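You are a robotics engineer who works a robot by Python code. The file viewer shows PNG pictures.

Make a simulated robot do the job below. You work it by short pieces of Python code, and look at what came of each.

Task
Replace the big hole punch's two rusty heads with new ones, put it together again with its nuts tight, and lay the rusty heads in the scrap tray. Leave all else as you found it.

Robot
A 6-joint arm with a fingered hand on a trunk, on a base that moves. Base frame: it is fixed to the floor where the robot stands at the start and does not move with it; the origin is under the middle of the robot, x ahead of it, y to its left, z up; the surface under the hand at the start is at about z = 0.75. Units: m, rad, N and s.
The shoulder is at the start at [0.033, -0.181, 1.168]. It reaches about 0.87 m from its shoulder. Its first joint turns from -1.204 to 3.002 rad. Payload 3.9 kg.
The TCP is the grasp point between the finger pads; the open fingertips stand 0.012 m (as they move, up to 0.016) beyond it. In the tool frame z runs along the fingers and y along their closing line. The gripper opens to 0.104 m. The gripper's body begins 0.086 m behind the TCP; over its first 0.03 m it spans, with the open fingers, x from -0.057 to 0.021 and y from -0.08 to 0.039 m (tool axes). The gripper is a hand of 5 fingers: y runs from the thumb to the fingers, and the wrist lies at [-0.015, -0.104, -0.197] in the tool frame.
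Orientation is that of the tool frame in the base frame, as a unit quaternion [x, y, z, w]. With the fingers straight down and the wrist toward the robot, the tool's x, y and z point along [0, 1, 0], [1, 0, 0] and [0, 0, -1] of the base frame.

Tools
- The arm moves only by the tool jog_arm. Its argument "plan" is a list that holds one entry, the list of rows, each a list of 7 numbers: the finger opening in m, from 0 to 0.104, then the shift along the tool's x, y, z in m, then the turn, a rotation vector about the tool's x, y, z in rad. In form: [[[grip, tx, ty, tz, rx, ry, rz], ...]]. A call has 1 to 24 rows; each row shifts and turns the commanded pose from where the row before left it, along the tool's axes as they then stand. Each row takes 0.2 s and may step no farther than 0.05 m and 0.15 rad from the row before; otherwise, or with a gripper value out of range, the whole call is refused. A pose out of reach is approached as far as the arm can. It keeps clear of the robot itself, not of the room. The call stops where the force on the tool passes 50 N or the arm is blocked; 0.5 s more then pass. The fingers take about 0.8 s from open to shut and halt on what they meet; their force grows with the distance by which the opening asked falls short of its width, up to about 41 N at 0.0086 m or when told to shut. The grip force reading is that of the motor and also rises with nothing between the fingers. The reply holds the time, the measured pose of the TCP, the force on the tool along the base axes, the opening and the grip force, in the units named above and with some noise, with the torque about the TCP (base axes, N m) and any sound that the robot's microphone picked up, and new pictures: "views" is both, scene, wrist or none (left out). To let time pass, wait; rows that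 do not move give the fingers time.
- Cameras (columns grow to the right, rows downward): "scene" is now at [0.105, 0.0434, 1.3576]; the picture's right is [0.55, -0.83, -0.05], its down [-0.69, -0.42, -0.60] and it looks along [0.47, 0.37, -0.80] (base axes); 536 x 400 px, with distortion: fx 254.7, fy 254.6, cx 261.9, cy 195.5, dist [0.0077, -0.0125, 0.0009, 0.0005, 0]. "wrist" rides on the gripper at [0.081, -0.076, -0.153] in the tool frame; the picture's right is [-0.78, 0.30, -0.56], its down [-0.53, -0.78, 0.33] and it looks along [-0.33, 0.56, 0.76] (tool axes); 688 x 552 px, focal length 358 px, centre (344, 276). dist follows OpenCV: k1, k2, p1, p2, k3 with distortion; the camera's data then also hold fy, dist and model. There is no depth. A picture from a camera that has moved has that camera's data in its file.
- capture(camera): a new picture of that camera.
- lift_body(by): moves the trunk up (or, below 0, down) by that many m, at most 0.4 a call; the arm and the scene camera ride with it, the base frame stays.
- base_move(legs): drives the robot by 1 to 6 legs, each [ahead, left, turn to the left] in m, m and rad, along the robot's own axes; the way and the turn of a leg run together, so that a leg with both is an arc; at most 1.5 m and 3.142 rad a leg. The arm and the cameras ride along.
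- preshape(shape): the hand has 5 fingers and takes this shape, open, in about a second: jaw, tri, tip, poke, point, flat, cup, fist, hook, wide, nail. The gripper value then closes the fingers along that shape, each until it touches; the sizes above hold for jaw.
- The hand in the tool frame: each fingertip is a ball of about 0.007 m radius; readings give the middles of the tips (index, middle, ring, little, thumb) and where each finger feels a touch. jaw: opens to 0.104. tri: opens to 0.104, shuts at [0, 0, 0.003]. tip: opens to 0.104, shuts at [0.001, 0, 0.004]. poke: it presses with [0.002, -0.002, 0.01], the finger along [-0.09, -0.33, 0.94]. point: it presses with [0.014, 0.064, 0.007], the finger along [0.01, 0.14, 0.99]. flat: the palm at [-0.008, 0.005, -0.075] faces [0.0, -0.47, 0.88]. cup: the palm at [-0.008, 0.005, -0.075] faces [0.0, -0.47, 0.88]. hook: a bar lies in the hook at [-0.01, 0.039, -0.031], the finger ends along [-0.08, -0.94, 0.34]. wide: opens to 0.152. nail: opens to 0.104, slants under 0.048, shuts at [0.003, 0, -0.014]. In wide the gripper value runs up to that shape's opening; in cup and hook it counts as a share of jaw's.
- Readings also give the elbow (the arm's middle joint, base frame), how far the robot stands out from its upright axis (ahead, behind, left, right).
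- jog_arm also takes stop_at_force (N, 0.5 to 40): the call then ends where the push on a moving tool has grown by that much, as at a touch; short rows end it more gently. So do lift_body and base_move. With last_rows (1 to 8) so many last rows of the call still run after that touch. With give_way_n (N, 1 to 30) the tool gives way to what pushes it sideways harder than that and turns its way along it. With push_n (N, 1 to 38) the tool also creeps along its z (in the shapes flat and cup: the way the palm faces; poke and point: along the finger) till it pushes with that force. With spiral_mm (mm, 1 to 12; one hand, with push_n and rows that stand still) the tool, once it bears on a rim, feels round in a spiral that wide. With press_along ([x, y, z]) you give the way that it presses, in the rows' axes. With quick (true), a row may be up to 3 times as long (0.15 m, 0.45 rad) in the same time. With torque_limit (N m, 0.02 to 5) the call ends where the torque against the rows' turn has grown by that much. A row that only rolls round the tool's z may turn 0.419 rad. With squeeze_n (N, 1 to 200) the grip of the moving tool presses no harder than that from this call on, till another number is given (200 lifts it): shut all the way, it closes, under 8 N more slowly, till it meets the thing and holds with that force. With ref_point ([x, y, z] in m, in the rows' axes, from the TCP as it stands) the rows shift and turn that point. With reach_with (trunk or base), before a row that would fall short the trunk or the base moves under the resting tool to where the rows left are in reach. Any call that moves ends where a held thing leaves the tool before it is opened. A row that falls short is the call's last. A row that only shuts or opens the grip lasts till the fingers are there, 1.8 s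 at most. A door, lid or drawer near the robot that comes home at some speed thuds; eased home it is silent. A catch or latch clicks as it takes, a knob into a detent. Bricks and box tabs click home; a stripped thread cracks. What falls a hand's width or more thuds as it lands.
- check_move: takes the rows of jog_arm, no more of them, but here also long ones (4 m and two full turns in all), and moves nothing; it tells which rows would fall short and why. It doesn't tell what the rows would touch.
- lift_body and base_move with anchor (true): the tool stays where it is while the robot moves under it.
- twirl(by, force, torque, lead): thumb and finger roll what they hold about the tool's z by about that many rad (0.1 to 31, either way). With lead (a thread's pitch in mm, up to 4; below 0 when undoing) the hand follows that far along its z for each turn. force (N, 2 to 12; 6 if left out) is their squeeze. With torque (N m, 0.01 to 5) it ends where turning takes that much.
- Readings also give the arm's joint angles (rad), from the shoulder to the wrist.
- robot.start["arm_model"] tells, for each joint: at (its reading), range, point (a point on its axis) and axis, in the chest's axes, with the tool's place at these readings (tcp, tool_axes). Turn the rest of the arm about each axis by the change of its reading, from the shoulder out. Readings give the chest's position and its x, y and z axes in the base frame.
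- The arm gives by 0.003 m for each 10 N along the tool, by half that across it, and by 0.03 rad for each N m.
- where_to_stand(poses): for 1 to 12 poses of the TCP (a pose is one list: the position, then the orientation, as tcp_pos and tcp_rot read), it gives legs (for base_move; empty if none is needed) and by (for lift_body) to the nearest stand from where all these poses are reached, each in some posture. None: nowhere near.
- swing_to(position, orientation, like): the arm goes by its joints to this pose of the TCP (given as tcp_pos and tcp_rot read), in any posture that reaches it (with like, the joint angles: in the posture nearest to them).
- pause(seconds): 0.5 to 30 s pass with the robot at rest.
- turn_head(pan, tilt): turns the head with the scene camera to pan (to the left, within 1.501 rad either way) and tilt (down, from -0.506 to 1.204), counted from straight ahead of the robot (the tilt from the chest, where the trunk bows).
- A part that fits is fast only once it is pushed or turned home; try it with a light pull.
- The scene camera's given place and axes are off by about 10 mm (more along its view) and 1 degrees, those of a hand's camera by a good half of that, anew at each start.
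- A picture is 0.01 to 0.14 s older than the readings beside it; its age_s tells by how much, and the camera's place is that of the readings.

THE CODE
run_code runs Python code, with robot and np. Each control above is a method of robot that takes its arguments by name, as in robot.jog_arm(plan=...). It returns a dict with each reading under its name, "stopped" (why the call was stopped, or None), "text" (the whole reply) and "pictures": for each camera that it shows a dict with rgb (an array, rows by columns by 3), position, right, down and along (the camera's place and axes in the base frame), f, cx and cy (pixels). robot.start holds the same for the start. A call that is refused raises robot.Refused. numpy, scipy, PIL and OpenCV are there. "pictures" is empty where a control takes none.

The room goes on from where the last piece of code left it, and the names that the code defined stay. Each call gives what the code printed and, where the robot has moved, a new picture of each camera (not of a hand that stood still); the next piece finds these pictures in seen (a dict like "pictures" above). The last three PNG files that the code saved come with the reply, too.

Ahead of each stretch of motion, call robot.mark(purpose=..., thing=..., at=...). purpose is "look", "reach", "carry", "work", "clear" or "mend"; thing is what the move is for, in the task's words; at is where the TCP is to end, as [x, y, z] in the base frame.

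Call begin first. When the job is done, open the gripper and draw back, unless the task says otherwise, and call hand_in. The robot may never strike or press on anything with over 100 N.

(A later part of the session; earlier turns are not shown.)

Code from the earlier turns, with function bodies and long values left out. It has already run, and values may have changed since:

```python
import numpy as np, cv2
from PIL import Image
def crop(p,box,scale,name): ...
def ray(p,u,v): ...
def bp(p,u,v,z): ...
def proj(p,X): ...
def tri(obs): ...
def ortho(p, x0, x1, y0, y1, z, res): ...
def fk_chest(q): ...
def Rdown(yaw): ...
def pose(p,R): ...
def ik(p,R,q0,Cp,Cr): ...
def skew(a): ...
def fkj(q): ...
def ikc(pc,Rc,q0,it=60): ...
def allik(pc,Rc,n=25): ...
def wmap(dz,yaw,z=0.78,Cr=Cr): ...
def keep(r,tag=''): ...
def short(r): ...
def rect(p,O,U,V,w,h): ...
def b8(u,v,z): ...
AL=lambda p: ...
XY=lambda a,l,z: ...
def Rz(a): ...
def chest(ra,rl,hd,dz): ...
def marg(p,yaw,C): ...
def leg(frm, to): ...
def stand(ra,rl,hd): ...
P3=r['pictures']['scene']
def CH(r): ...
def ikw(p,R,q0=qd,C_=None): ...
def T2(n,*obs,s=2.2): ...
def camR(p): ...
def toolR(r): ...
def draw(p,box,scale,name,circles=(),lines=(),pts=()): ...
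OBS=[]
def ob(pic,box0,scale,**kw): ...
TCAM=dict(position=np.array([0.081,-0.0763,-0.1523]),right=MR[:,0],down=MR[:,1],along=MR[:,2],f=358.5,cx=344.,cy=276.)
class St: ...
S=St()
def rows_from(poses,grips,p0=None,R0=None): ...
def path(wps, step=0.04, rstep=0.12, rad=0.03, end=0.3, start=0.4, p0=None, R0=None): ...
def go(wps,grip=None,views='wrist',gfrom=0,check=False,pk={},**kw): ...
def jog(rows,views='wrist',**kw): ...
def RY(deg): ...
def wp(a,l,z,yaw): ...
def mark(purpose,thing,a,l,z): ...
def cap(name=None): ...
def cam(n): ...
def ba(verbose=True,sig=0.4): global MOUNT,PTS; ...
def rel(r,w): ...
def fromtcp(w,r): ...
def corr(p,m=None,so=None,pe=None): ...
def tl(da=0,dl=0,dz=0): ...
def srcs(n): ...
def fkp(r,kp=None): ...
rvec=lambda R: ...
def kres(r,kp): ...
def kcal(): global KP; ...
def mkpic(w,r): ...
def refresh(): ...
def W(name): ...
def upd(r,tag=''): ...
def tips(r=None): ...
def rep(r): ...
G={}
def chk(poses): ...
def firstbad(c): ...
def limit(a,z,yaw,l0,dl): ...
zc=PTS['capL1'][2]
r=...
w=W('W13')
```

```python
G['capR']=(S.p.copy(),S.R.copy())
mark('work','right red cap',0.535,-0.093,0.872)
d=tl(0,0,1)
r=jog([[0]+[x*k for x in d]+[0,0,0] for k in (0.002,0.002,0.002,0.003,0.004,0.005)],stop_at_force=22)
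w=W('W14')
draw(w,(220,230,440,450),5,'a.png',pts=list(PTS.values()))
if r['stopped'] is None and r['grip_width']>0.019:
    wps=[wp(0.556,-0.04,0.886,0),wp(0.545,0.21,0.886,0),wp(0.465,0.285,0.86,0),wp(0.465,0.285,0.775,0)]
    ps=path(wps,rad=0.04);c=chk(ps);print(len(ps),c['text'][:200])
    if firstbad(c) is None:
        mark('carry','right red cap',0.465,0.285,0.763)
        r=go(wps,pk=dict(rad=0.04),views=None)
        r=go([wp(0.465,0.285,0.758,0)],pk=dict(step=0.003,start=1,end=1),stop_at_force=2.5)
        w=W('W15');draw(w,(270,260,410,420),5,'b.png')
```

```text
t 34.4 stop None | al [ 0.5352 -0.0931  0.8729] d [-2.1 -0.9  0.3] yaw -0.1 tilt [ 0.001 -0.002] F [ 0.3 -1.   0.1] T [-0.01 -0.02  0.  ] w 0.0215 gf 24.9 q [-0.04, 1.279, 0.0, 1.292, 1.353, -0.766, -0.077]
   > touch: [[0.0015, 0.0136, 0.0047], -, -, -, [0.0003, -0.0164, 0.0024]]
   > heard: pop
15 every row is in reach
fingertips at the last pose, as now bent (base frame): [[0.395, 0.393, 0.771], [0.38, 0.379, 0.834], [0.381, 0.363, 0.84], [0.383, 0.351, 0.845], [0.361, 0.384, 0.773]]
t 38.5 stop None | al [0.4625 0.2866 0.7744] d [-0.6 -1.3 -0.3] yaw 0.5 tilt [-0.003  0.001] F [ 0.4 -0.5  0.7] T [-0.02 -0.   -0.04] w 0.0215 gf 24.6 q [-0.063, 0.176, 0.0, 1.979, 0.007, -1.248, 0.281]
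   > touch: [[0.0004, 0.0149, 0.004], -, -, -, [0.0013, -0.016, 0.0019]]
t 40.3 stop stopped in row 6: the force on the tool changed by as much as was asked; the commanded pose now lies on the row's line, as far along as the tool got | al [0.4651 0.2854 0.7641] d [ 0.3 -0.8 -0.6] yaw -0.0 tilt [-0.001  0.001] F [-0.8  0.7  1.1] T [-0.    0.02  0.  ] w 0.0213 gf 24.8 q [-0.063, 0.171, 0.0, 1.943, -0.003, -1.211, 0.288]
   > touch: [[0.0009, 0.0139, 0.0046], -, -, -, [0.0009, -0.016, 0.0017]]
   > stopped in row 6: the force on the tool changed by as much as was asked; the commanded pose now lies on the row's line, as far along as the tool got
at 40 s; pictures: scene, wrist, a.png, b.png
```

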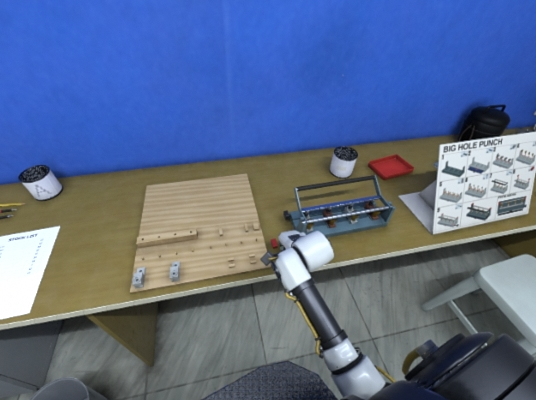

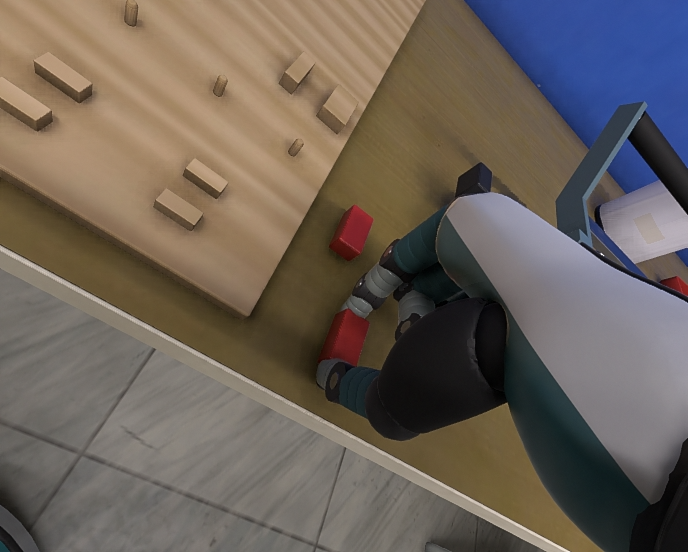

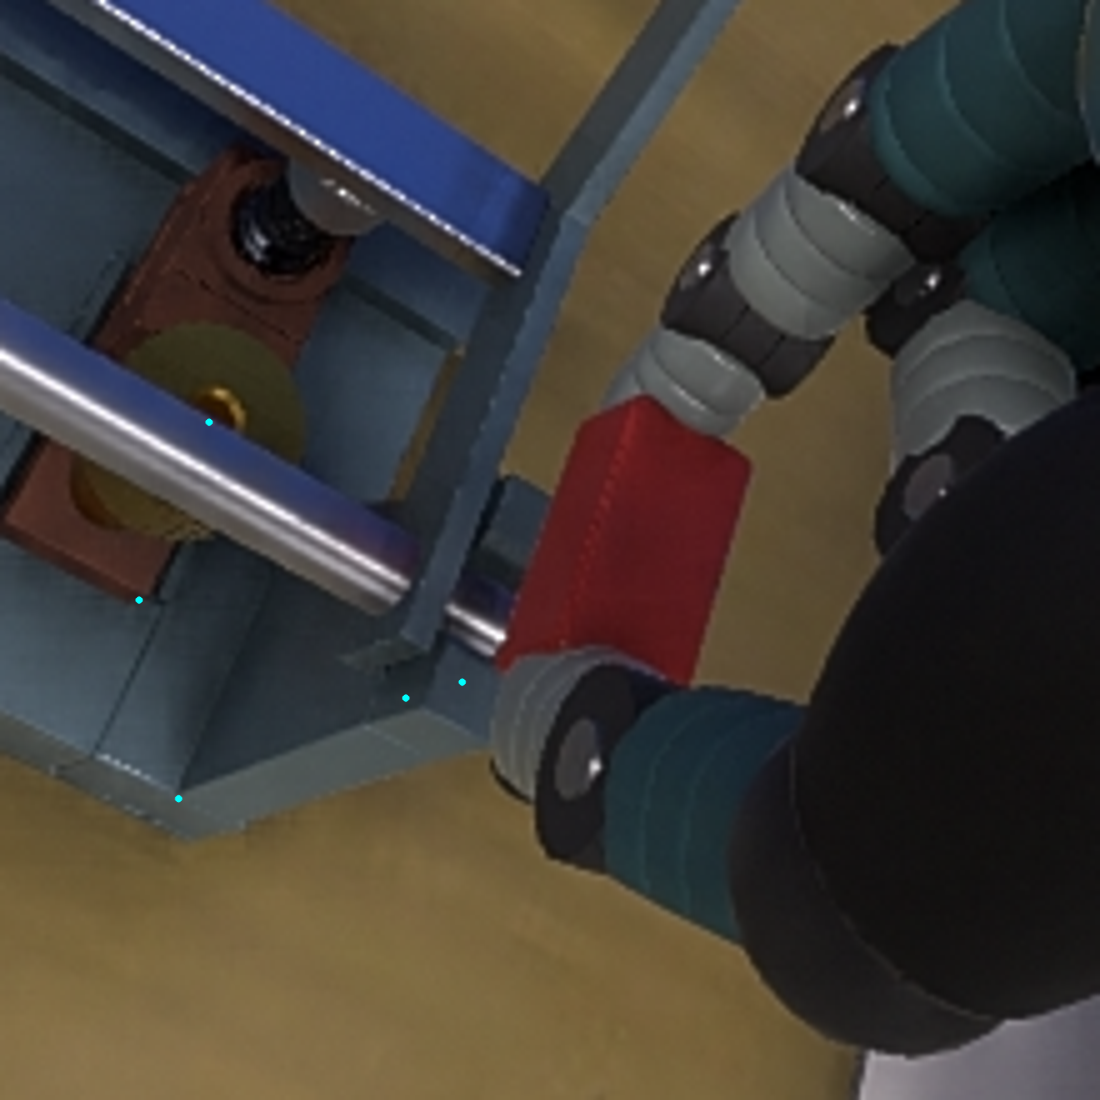

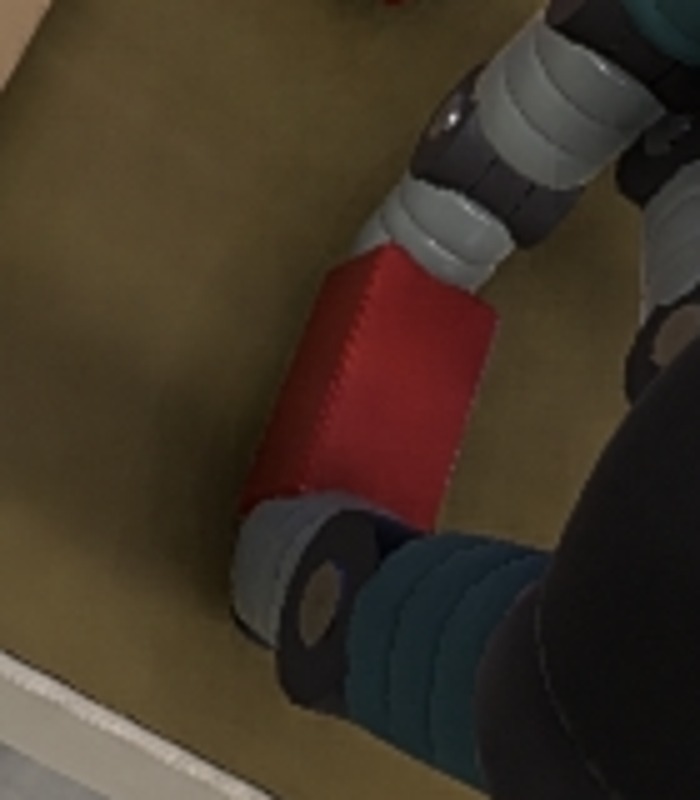

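```python
G['capR_park']=(S.p.copy(),S.R.copy())
mark('clear','right red cap',0.465,0.285,0.80)
r=jog([[0.044,0,0,0,0,0,0]]);w=W('W16');draw(w,(270,260,410,420),4,'b.png')
def line2(n,box,sc,u,v):
    o,d=ray(cam(n),box[0]+u/sc,box[1]+v/sc);o=AL(o)[[0,2]];d=AL(d)[[0,2]];d/=np.linalg.norm(d);nn=np.array([-d[1],d[0]]);return nn,nn@o
def edge(name,L):
    A=np.array([line2(*x)[0] for x in L]);b=np.array([line2(*x)[1] for x in L]);x=np.linalg.lstsq(A,b,rcond=None)[0];print(name,x,np.round((A@x-b)*1000,1));return x
def cyl(name,L):
    A=np.array([list(line2(*x[:5])[0])+[x[5]] for x in L]);b=np.array([line2(*x[:5])[1] for x in L]);x=np.linalg.lstsq(A,b,rcond=None)[0];print(name,x,np.round((A@x-b)*1000,1));return x
a2=('W2',(30,250),6);a12=('W12',(100,150),4.4);a3=('W3',(215,200),7);a13=('W13',(240,230),5)
e1=edge('bar near top',[a2+(680,590),a2+(1380,1138),a12+(985,625),a12+(0,5),a3+(688,821),a3+(1185,1122),a13+(500,222)])
e2=edge('bar far top',[a2+(765,512),a2+(1380,1000),a12+(1005,550),a12+(150,0),a3+(735,725),a3+(1228,1045),a13+(527,140)])
ax=cyl('axle',[a2+(1222,1440,1),a2+(1075,1440,-1),a12+(880,850,1),a12+(858,925,-1),a12+(0,352,1),a12+(0,462,-1),a3+(1028,1385,1),a3+(955,1462,-1)])
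hd=cyl('handle',[a2+(1380,300,1),a2+(1380,457,-1),a12+(1075,0,1),a12+(912,0,-1),a12+(1262,155,1),a12+(1210,232,-1)])
for x in (a12+(958,643),a13+(467,238)):
    nn,b=line2(*x);print('bar near bottom z if vertical',(b-nn[0]*e1[0])/nn[1])
print(AL(PTS['levTipL']))
draw(cam('W16'),(520,80,688,300),6,'a.png')
```

```text
t 41.8 stop None | al [0.4643 0.2847 0.7636] d [ 0.3 -0.5 -0.8] yaw -0.1 tilt [-0.002  0.001] F [-0.4 -0.3 -0.2] T [-0.03 -0.03  0.  ] w 0.0444 gf 0.2 q [-0.065, 0.173, 0.0, 1.943, -0.002, -1.211, 0.29]
   > mean force: [0.05, 0.02, 0.26]
bar near top [0.5768 0.84  ] [-0.1 -0.2  0.1  0.3  0.5  0.3 -0.9]
bar far top [0.591  0.8376] [ 0.  -0.5 -0.2  0.8 -0.   1.  -1.1]
axle [0.5337 0.8396 0.0049] [ 0.4 -0.5  0.2 -0.  -0.5 -0.3 -0.   0.9]
handle [0.6461 0.873  0.0073] [-0.6  0.6  0.2 -0.3  0.5 -0.3]
bar near bottom z if vertical 0.8313438979816477
bar near bottom z if vertical 0.8348802064280504
[0.6435 0.2059 0.8826]
at 42 s; pictures: scene, wrist, b.png, a.png
```

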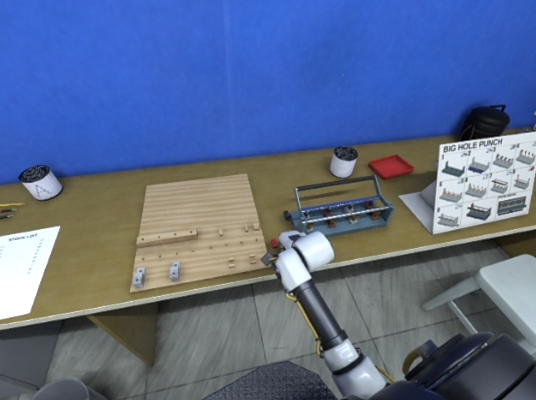

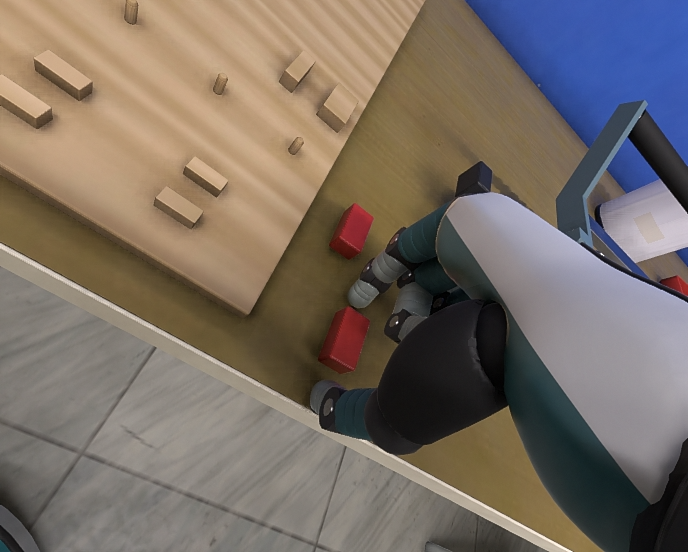

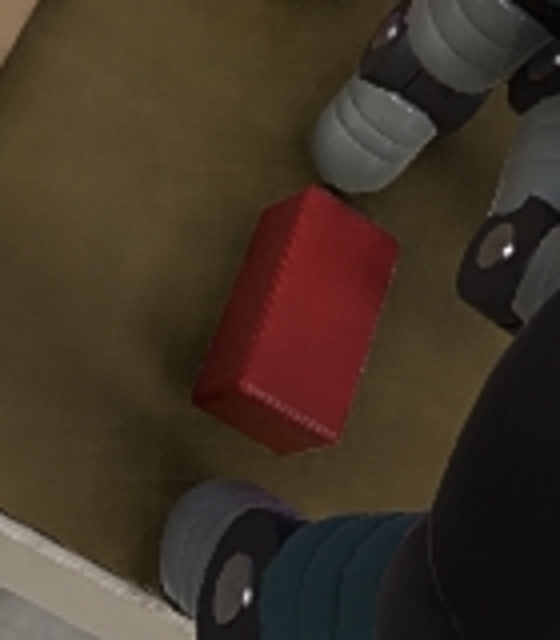

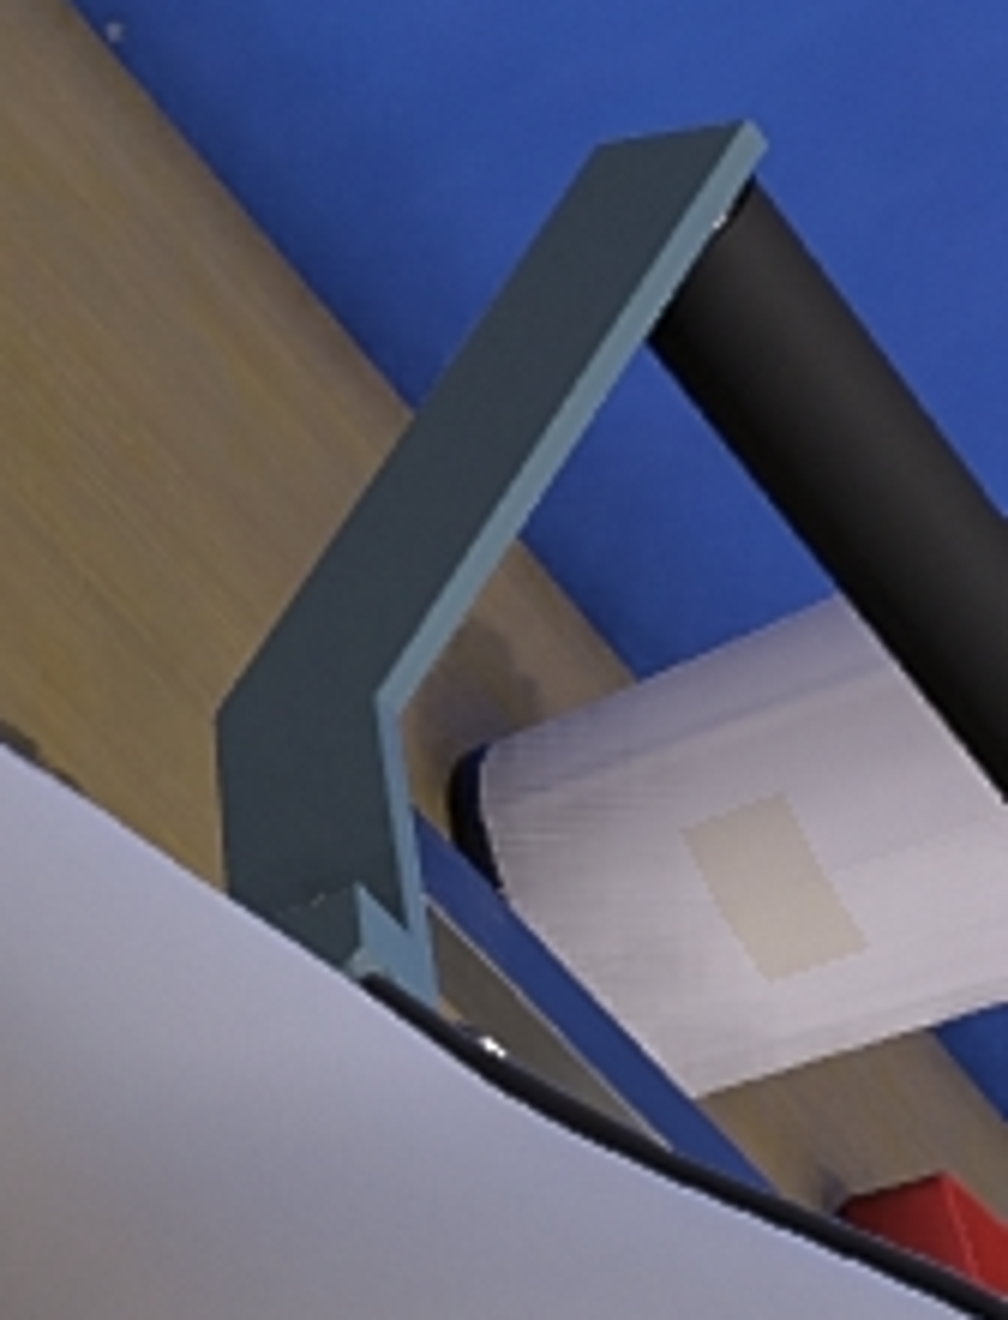

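```python
tc=corr(TCAM)
def toolpt(u,v,axis,val):
    o,d=ray(corr(TCAM),u,v);return o+d*(val-o[axis])/d[axis]
print('DIP',toolpt(367.2,268.3,0,0.008),'PIP',toolpt(394,239,0,0.009),'thumb IP',toolpt(327.5,408.8,0,0.010),'thumb mid',toolpt(395,415,0,0.0))
C=CH(S.r)
for a in (0.685,0.695,0.705):
    for l,yaw in ((0.485,0),(0.50,0),(0.40,0),(0.3,0),(0.2,0)):
        print(a,l,yaw,[np.round(ikw(XY(a,l,z),RY(yaw))[0][[1,3]],2) for z in (0.772,0.80,0.87)],ikw(XY(a,l,0.772),RY(yaw))[1]<1e-3)
for n in ('restA1','restA2','restB1','restB2','restC3','restC1','boardBR','boardFR'): print(n,AL(PTS[n]))
print([AL(bp(P3,u/3,v/3,z)) for u,v,z in ((590,687,0.79),(411,708,0.79),(572,695,0.79),(524,702,0.79),(741,520,0.76),(813,800,0.76),(769,719,0.768))])
```

```text
DIP [ 0.008   0.0378 -0.0108] PIP [ 0.009   0.0476 -0.0307] thumb IP [ 0.01   -0.0406 -0.0204] thumb mid [ 0.     -0.0402 -0.0498]
0.685 0.485 0 [array([-0.17,  0.65]), array([-0.18,  0.78]), array([-0.2 ,  0.98])] True
0.685 0.5 0 [array([-0.19,  0.59]), array([-0.2 ,  0.73]), array([-0.22,  0.94])] True
0.685 0.4 0 [array([-0.04,  0.86]), array([-0.04,  0.96]), array([-0.04,  1.14])] True
0.685 0.3 0 [array([0.15, 0.95]), array([0.15, 1.05]), array([0.17, 1.22])] True
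0.685 0.2 0 [array([0.33, 0.9 ]), array([0.34, 1.  ]), array([0.38, 1.18])] True
0.695 0.485 0 [array([-0.16,  0.53]), array([-0.17,  0.68]), array([-0.19,  0.91])] True
0.695 0.5 0 [array([-0.18,  0.46]), array([-0.19,  0.63]), array([-0.21,  0.87])] True
0.695 0.4 0 [array([-0.03,  0.78]), array([-0.03,  0.89]), array([-0.04,  1.08])] True
0.695 0.3 0 [array([0.14, 0.87]), array([0.15, 0.98]), array([0.17, 1.16])] True
0.695 0.2 0 [array([0.32, 0.8 ]), array([0.34, 0.92]), array([0.37, 1.12])] True
0.705 0.485 0 [array([-0.15,  0.37]), array([-0.16,  0.57]), array([-0.18,  0.83])] True
0.705 0.5 0 [array([-0.17,  0.23]), array([-0.18,  0.51]), array([-0.2 ,  0.79])] True
0.705 0.4 0 [array([-0.03,  0.68]), array([-0.03,  0.8 ]), array([-0.03,  1.01])] True
0.705 0.3 0 [array([0.14, 0.78]), array([0.15, 0.9 ]), array([0.16, 1.09])] True
0.705 0.2 0 [array([0.31, 0.69]), array([0.33, 0.83]), array([0.36, 1.04])] True
restA1 [0.6212 0.354  0.7707]
restA2 [0.6208 0.3368 0.7706]
restB1 [0.6217 0.3828 0.7718]
restB2 [0.6216 0.3736 0.7715]
restC3 [0.6232 0.4578 0.7728]
restC1 [0.5918 0.4667 0.775 ]
boardBR [0.8892 0.3203 0.7608]
boardFR [0.4518 0.3337 0.7612]
[array([0.6075, 0.5327, 0.79  ]), array([0.6208, 0.7093, 0.79  ]), array([0.6013, 0.5512, 0.79  ]), array([0.6031, 0.5989, 0.79  ]), array([0.8703, 0.3226, 0.76  ]), array([0.4467, 0.335 , 0.76  ]), array([0.5423, 0.3572, 0.768 ])]
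at 42 s; pictures: none, as the robot has not moved
```

```python
mark('reach','lever',0.584,0.06,0.838)
r=go([wp(0.466,0.285,0.83,0),wp(0.50,0.25,0.89,0),wp(0.58,0.06,0.905,0)],pk=dict(rad=0.05),views=None)
r=upd(robot.preshape(shape='tri'));S.grip=0.104;rep(r);print(r['fingertips'])
w=W('W17')
draw(w,(60,130,500,552),3.2,'a.png',pts=list(PTS.values()))
```

```text
t 45.2 stop None | al [0.5789 0.0613 0.9047] d [-0.2 -0.4 -0.4] yaw -0.0 tilt [ 0.005 -0.002] F [ 0.3 -0.6 -0.3] T [-0.01 -0.02  0.  ] w 0.0444 gf 0.1 q [0.185, 0.99, 0.0, 1.648, 0.81, -1.131, 0.304]
t 46.1 stop None | al [0.5788 0.0606 0.9042] d [-0.   0.1  0.2] yaw -0.1 tilt [ 0.004 -0.002] F [ 0.  -0.4 -0.2] T [-0.04 -0.   -0.05] w 0.1016 gf 0.0 q [0.185, 0.99, 0.0, 1.646, 0.81, -1.131, 0.304]
[[0.0077, 0.0547, 0.0035], [-0.0092, 0.0558, 0.0043], [-0.0244, -0.0074, -0.0554], [-0.0373, -0.0084, -0.062], [-0.0005, -0.0591, 0.002]]
at 46 s; pictures: scene, wrist, a.png
```

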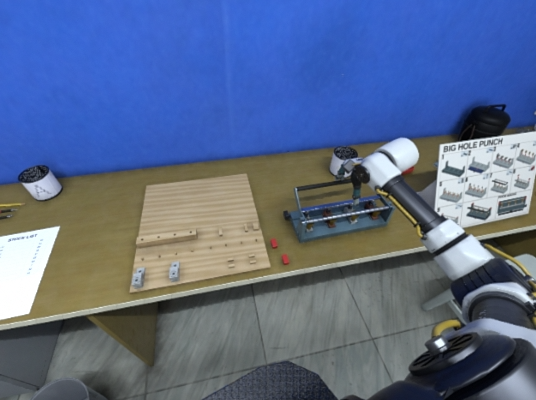

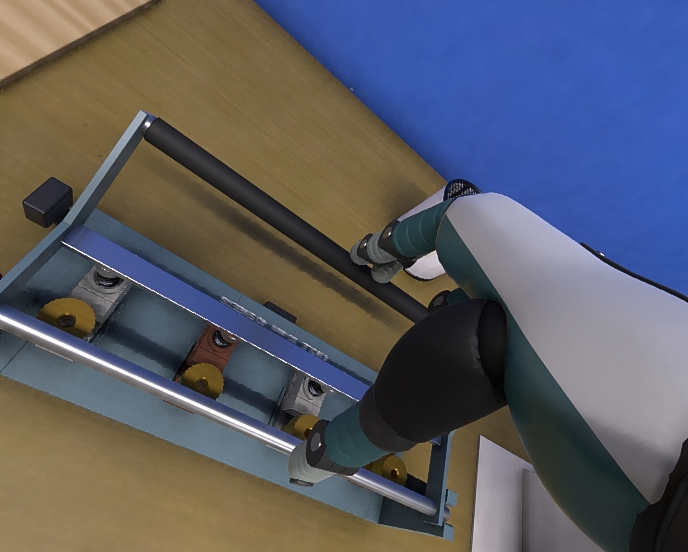

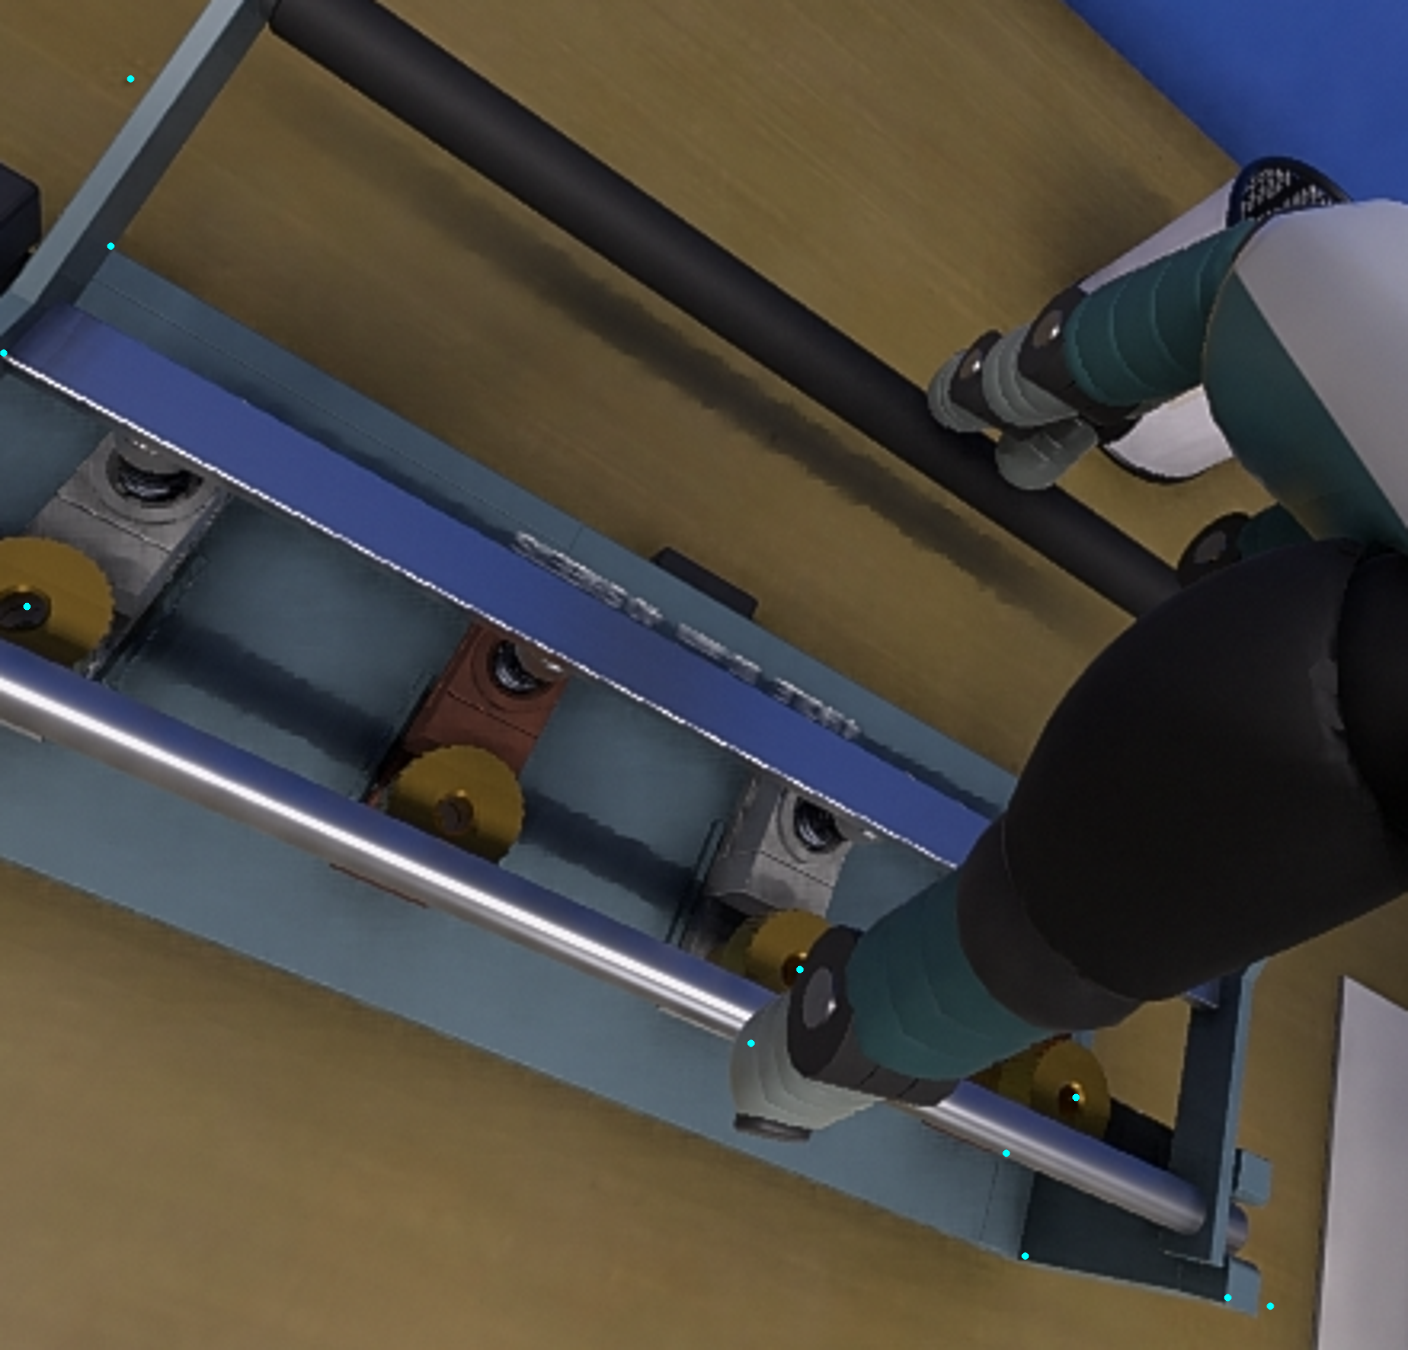

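```python
ob('W17',(60,130),3.2,nut1=(22,606),nut2=(455,814),nut4=(1075,1096),postRin=(1025,1257),seamFR=(984,1238),baseBL=(111,246))
ob('W2',(30,250),6,nut2=(1107,1266))
ob('W17',(0,0),1,speckW=(351.5,90))
refresh();ba(verbose=['nut','post'])
a17=('W17',(60,130),3.2)
e1=edge('bar near top',[a2+(680,590),a2+(1380,1138),a12+(985,625),a12+(0,5),a3+(688,821),a3+(1185,1122),a13+(500,222),a17+(5,358),a17+(950,865)])
e2=edge('bar far top',[a2+(765,512),a2+(1380,1000),a12+(1005,550),a12+(150,0),a3+(735,725),a3+(1228,1045),a13+(527,140),a17+(70,305),a17+(995,820)])
r=go([wp(0.5815,0.0603,0.872,0)],grip=0.029,pk=dict(step=0.014,start=0.25,end=0.6),views=None);print(r['fingertips'])
r=go([wp(0.583,0.0603,0.8385,0)],pk=dict(step=0.01),stop_at_force=3);print(r['fingertips'])
w=W('W18')
draw(w,(200,170,500,450),4.5,'a.png',circles=[(t,0.007) for t in tips()],lines=[[XY(e[0],l,e[1]) for l in (0.2,-0.08)] for e in (e1,e2)])
```

```text
kcal (18, 0.8)
mount [-0.0004 -0.      0.0018 -0.0084 -0.0025  0.007 ] sd [0.001  0.0011 0.0021 0.0022 0.0017 0.0011] chi 173 302 extra [-0.4  0.5  0.6 -0.8  0.8  0.4 -0.5 -0.1 -0.7  0.  -0.2]
soff {}
big residuals [('restA1', 'W2', [0.0, 1.2]), ('restA3', 'W11', [0.1, 1.9])]
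W6 [-0.  -0.2 -0. ] [ 0.3 -0.  -0.2]
W9 [-0.  -0.1 -0.3] [-0.4  0.6 -0.1]
W11 [0.  0.2 0.4] [ 0.4 -1.   0.1]
W12 [0.2 0.2 0.2] [ 0.4 -0.5 -0.6]
W17 [-0.1 -0.3  0.1] [ 0.  -0.7 -0.3]
nut1 [0.5479 0.1801 0.8191] [1.1 1.1 2.1]
nut3 [0.5474 0.0204 0.8187] [1.1 1.2 2.1]
nut4 [ 0.5475 -0.0594  0.8193] [1.2 1.2 2.1]
postRin [ 0.5155 -0.0881  0.7783] [1.2 1.2 2.2]
nut2 [0.5474 0.1    0.8167] [1.3 1.3 3.9]
bar near top [0.5765 0.8401] [-0.5 -0.3  0.1  0.2  0.1  0.  -0.7  0.1  0.8]
bar far top [0.5909 0.8374] [-0.2 -0.4 -0.2  0.7 -0.3  0.8 -0.9  0.3  0.2]
t 47.6 stop None | al [0.582  0.0595 0.8725] d [-1.  -0.6  1. ] yaw -0.1 tilt [0.004 0.002] F [-0.1 -0.2  0.2] T [ 0.01 -0.    0.  ] w 0.0296 gf 0.2 q [0.199, 0.913, 0.0, 1.574, 0.764, -1.096, 0.243]
[[0.008, 0.0199, 0.0035], [-0.009, 0.0199, 0.0038], [-0.0244, -0.0074, -0.0554], [-0.0373, -0.0084, -0.062], [0.0002, -0.0222, 0.0032]]
t 49.7 stop None | al [0.5819 0.0591 0.838 ] d [ 1.  -0.1  0.3] yaw -0.2 tilt [-0.002 -0.004] F [-2.1 -0.6  0.3] T [ 0.02 -0.11 -0.04] w 0.0276 gf 0.1 q [0.209, 0.838, 0.0, 1.499, 0.712, -1.056, 0.185]
   > touch: [-, [-0.0085, 0.056, -0.0315], -, -, -]
[[0.0079, 0.0208, 0.0044], [-0.0084, 0.021, 0.0037], [-0.0244, -0.0074, -0.0554], [-0.0373, -0.0084, -0.062], [0.0002, -0.0222, 0.0032]]
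at 50 s; pictures: scene, wrist, a.png
```

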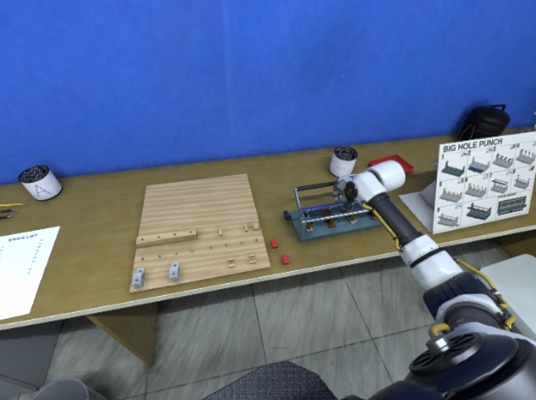

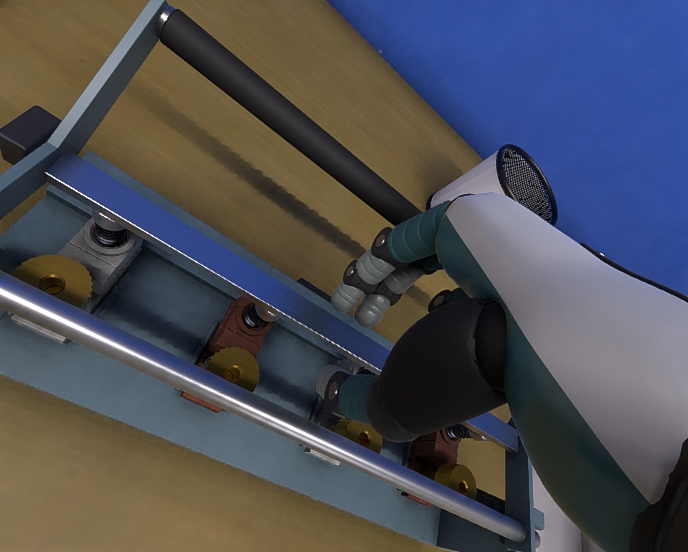

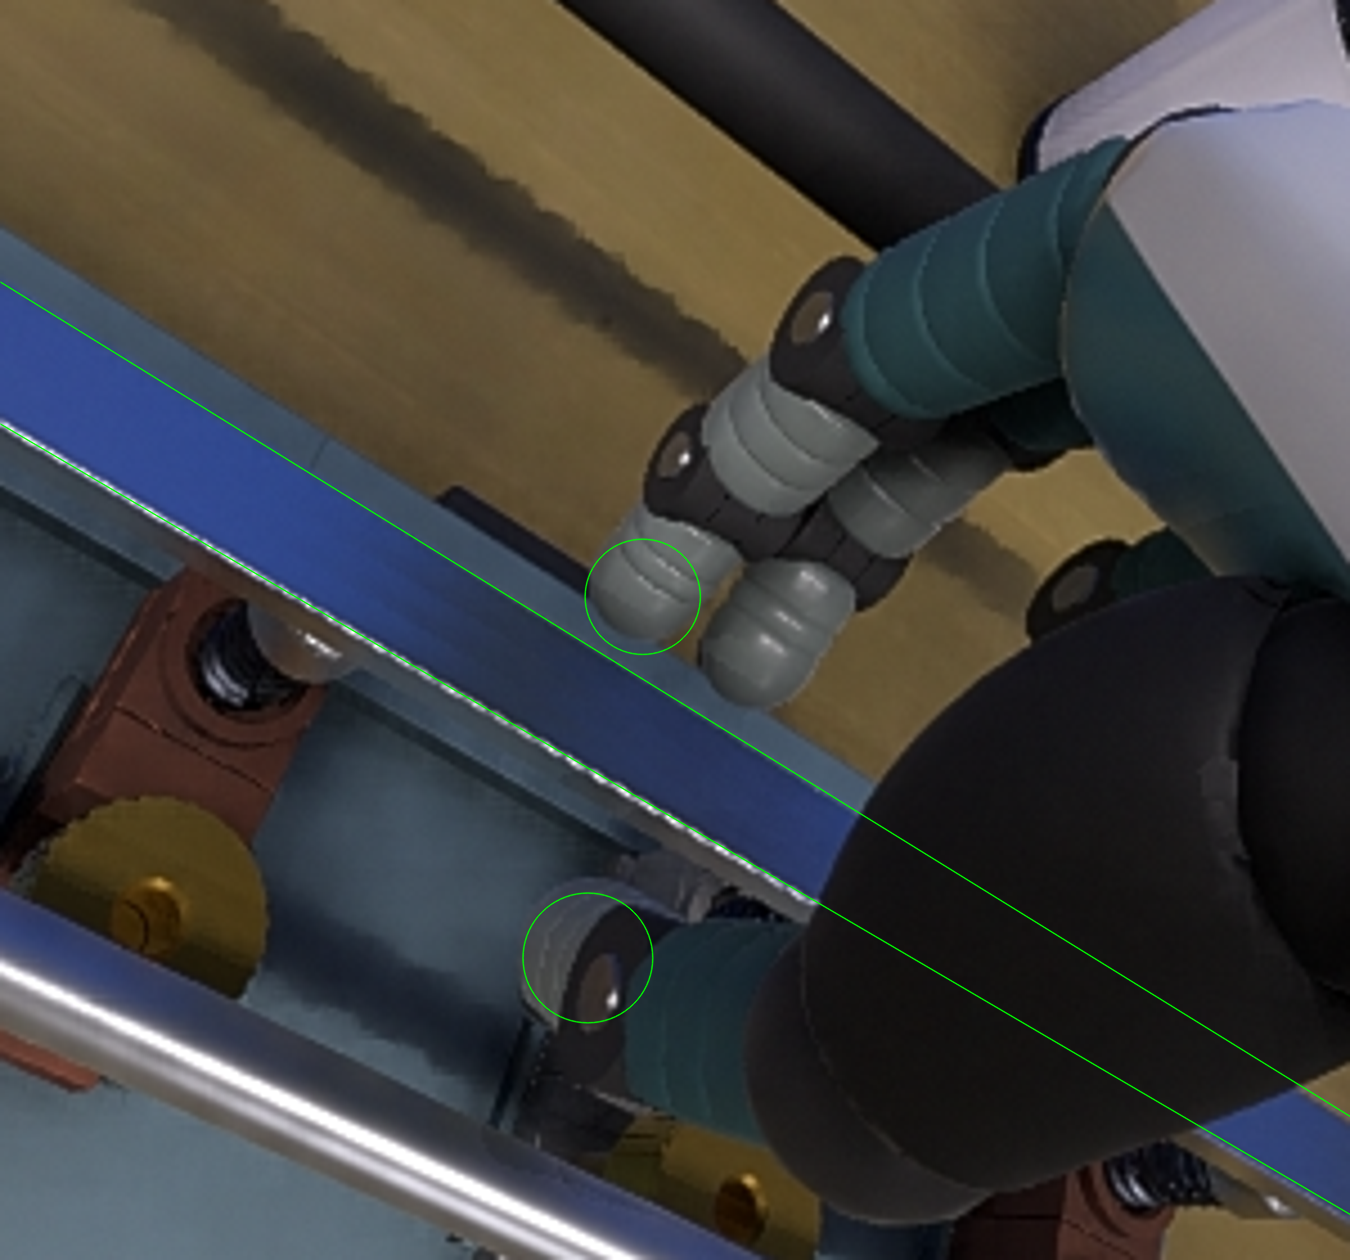

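```python
r=jog([[0.018]+tl(0.0005,0.0003,0)+[0,0,0],[0.018]+tl(0.002,0.0005,0)+[0,0,0],[0,0,0,0,0,0,0]],squeeze_n=35)
print(r['fingertips'])
w=W('W19')
draw(w,(200,170,500,450),4,'a.png',circles=[(t,0.007) for t in tips()],lines=[[XY(e[0],l,e[1]) for l in (0.2,-0.08)] for e in (e1,e2)],pts=list(PTS.values()))
```

```text
t 51.2 stop None | al [0.5853 0.0601 0.8399] d [-1.   0.8  2. ] yaw -0.1 tilt [-0.005 -0.006] F [-0.6 -1.7  5.2] T [-0.04  0.1  -0.09] w 0.0111 gf 34.8 q [0.23, 0.827, 0.0, 1.487, 0.705, -1.07, 0.173]
   > touch: [-, [-0.0031, 0.0096, 0.0068], -, -, [-0.004, -0.0069, 0.0076]]
[[0.0033, 0.0063, 0.001], [-0.0072, 0.009, 0.0013], [-0.0245, -0.0072, -0.0611], [-0.0359, -0.0082, -0.0671], [0.0012, -0.0048, -0.0001]]
at 51 s; pictures: scene, wrist, a.png
```

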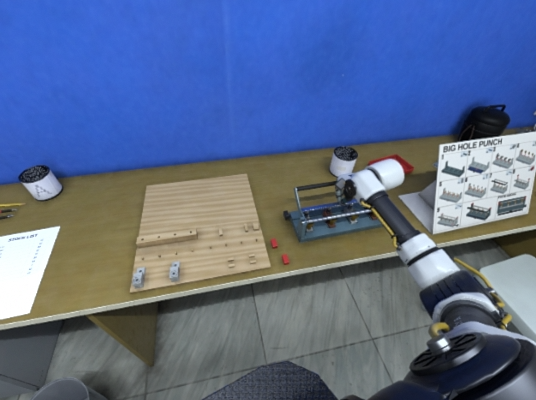

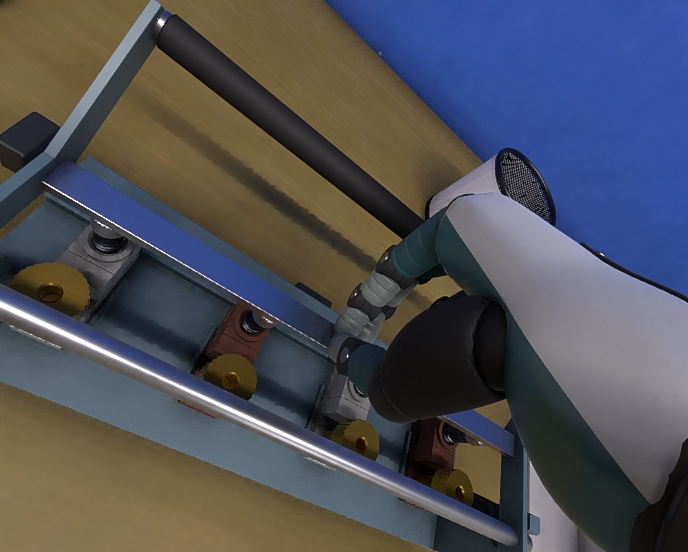

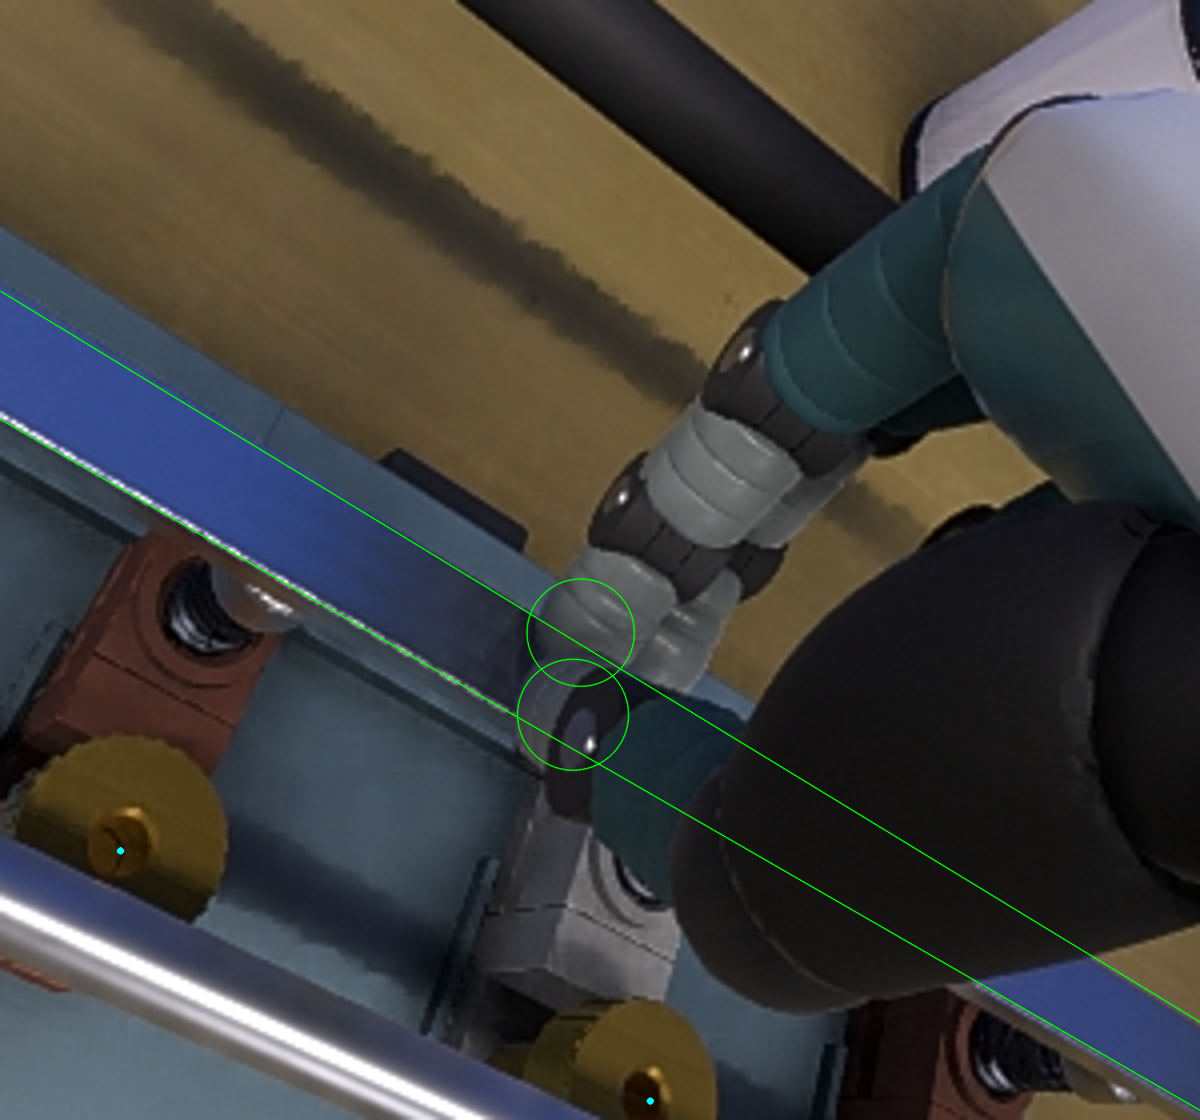

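```python
a=draw(cam('W19'),(300,280,410,390),7,None);b=draw(cam('W18'),(300,280,410,420),5.5,None)
Image.fromarray(np.hstack([a,b])).save('a.png');print(S.r['text'])
```

```text
clock: 51.2
tcp_pos: [0.5522, 0.2004, 0.8419]
tcp_rot: [0.616, 0.788, -0.003, 0.001]
force: [-0.2, -1.8, 5.2]
ft_torque: [-0.06, 0.09, -0.09]
grip_width: 0.0111
grip_force: 34.8
shape: tri
fingertips: [[0.0033, 0.0063, 0.001], [-0.0072, 0.009, 0.0013], [-0.0245, -0.0072, -0.0611], [-0.0359, -0.0082, -0.0671], [0.0012, -0.0048, -0.0001]]
touch: [-, [-0.0031, 0.0096, 0.0068], -, -, [-0.004, -0.0069, 0.0076]]
joint angles: [0.23, 0.827, 0.0, 1.487, 0.705, -1.07, 0.173]
elbow: [0.141, 0.1246, 1.0135]
joints allow a turn about the tool's z of: [2.094, -1.047]
trunk travel left (down, up): [-0.334, 0.123]
robot x, y, heading: [-0.1269, 0.4655, 0.456]
stands out: [0.543, 0.308, 0.296, 0.604]
chest position: [-0.1425, 0.4527, 1.2293]
chest axes: [[0.8962, 0.4418, -0.0413], [-0.4421, 0.897, 0.0031], [0.0385, 0.0155, 0.9991]]
head pan, tilt: [-0.449, 0.75]
at 51 s; pictures: a.png
```

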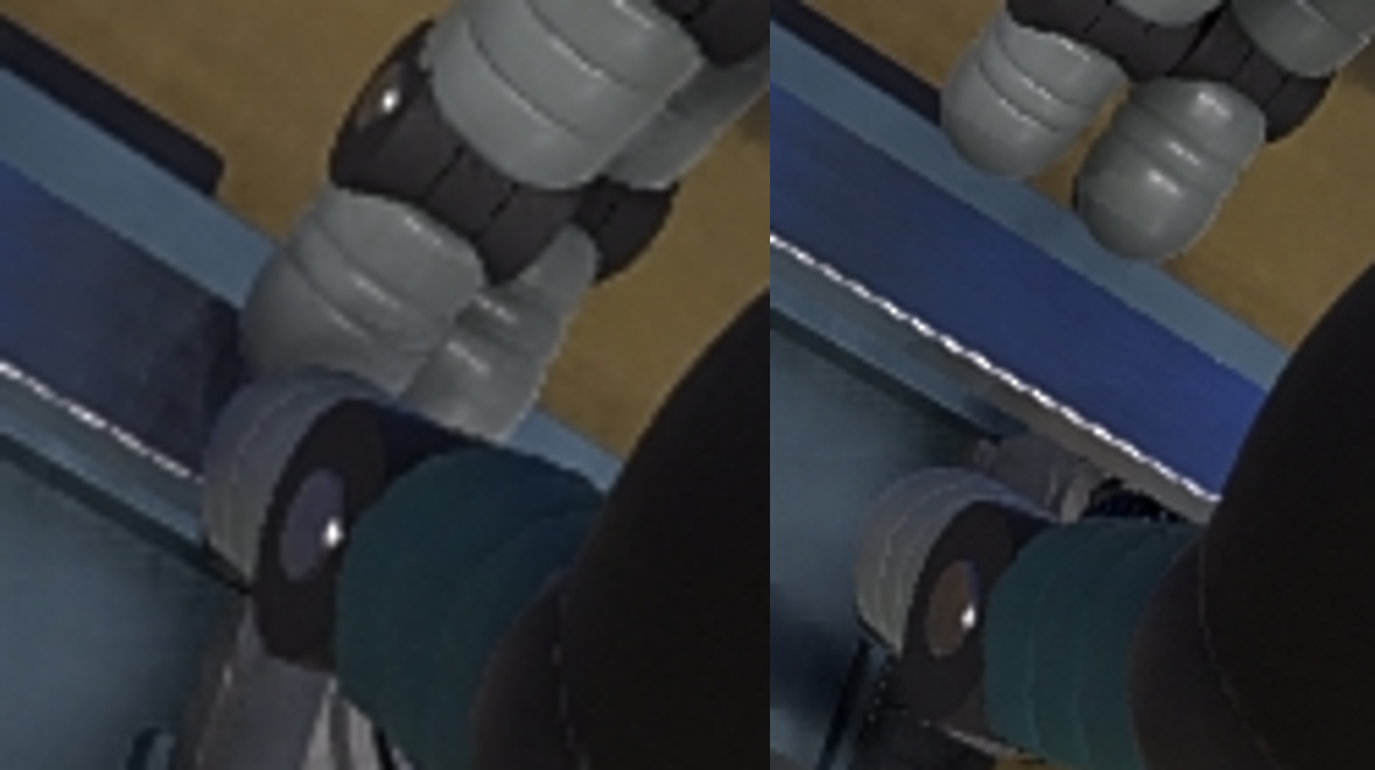

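```python
a16=('W16',(520,80),6);a18=('W18',(200,170),4.5)
e1=edge('bar near top',[a2+(680,590),a2+(1380,1138),a12+(985,625),a12+(0,5),a3+(688,821),a3+(1185,1122),a17+(5,358),a17+(950,865),a18+(0,424),a18+(815,902),a16+(425,897),a16+(672,1150)])
e2=edge('bar far top',[a2+(765,512),a2+(1380,1000),a12+(1005,550),a12+(150,0),a3+(735,725),a3+(1228,1045),a17+(70,305),a17+(995,820),a16+(415,810),a16+(775,1190)])
for x in (a12+(958,643),a12+(0,48),a13+(467,238)):
    nn,b=line2(*x);print('bar near bottom z if vertical',(b-nn[0]*e1[0])/nn[1])
Ls=[[XY(a,l,z) for l in (0.2,-0.08)] for a,z in (e1,e2,(e1[0],e1[1]-0.008))]
draw(cam('W13'),(0,20,360,300),4,'a.png',lines=Ls)
draw(cam('W16'),(560,190,688,300),8,'b.png',lines=Ls,pts=list(PTS.values()))
```

```text
bar near top [0.5771 0.8382] [-0.2  0.  -0.3 -0.2 -0.1 -0.2  0.1  0.8 -0.1 -0.1  0.2  0. ]
bar far top [0.5907 0.8376] [-0.3 -0.5 -0.2  0.7 -0.4  0.7  0.2  0.1 -0.2 -0.1]
bar near bottom z if vertical 0.8302915423199447
bar near bottom z if vertical 0.8302079138074759
bar near bottom z if vertical 0.8336734282769245
at 51 s; pictures: a.png, b.png
```

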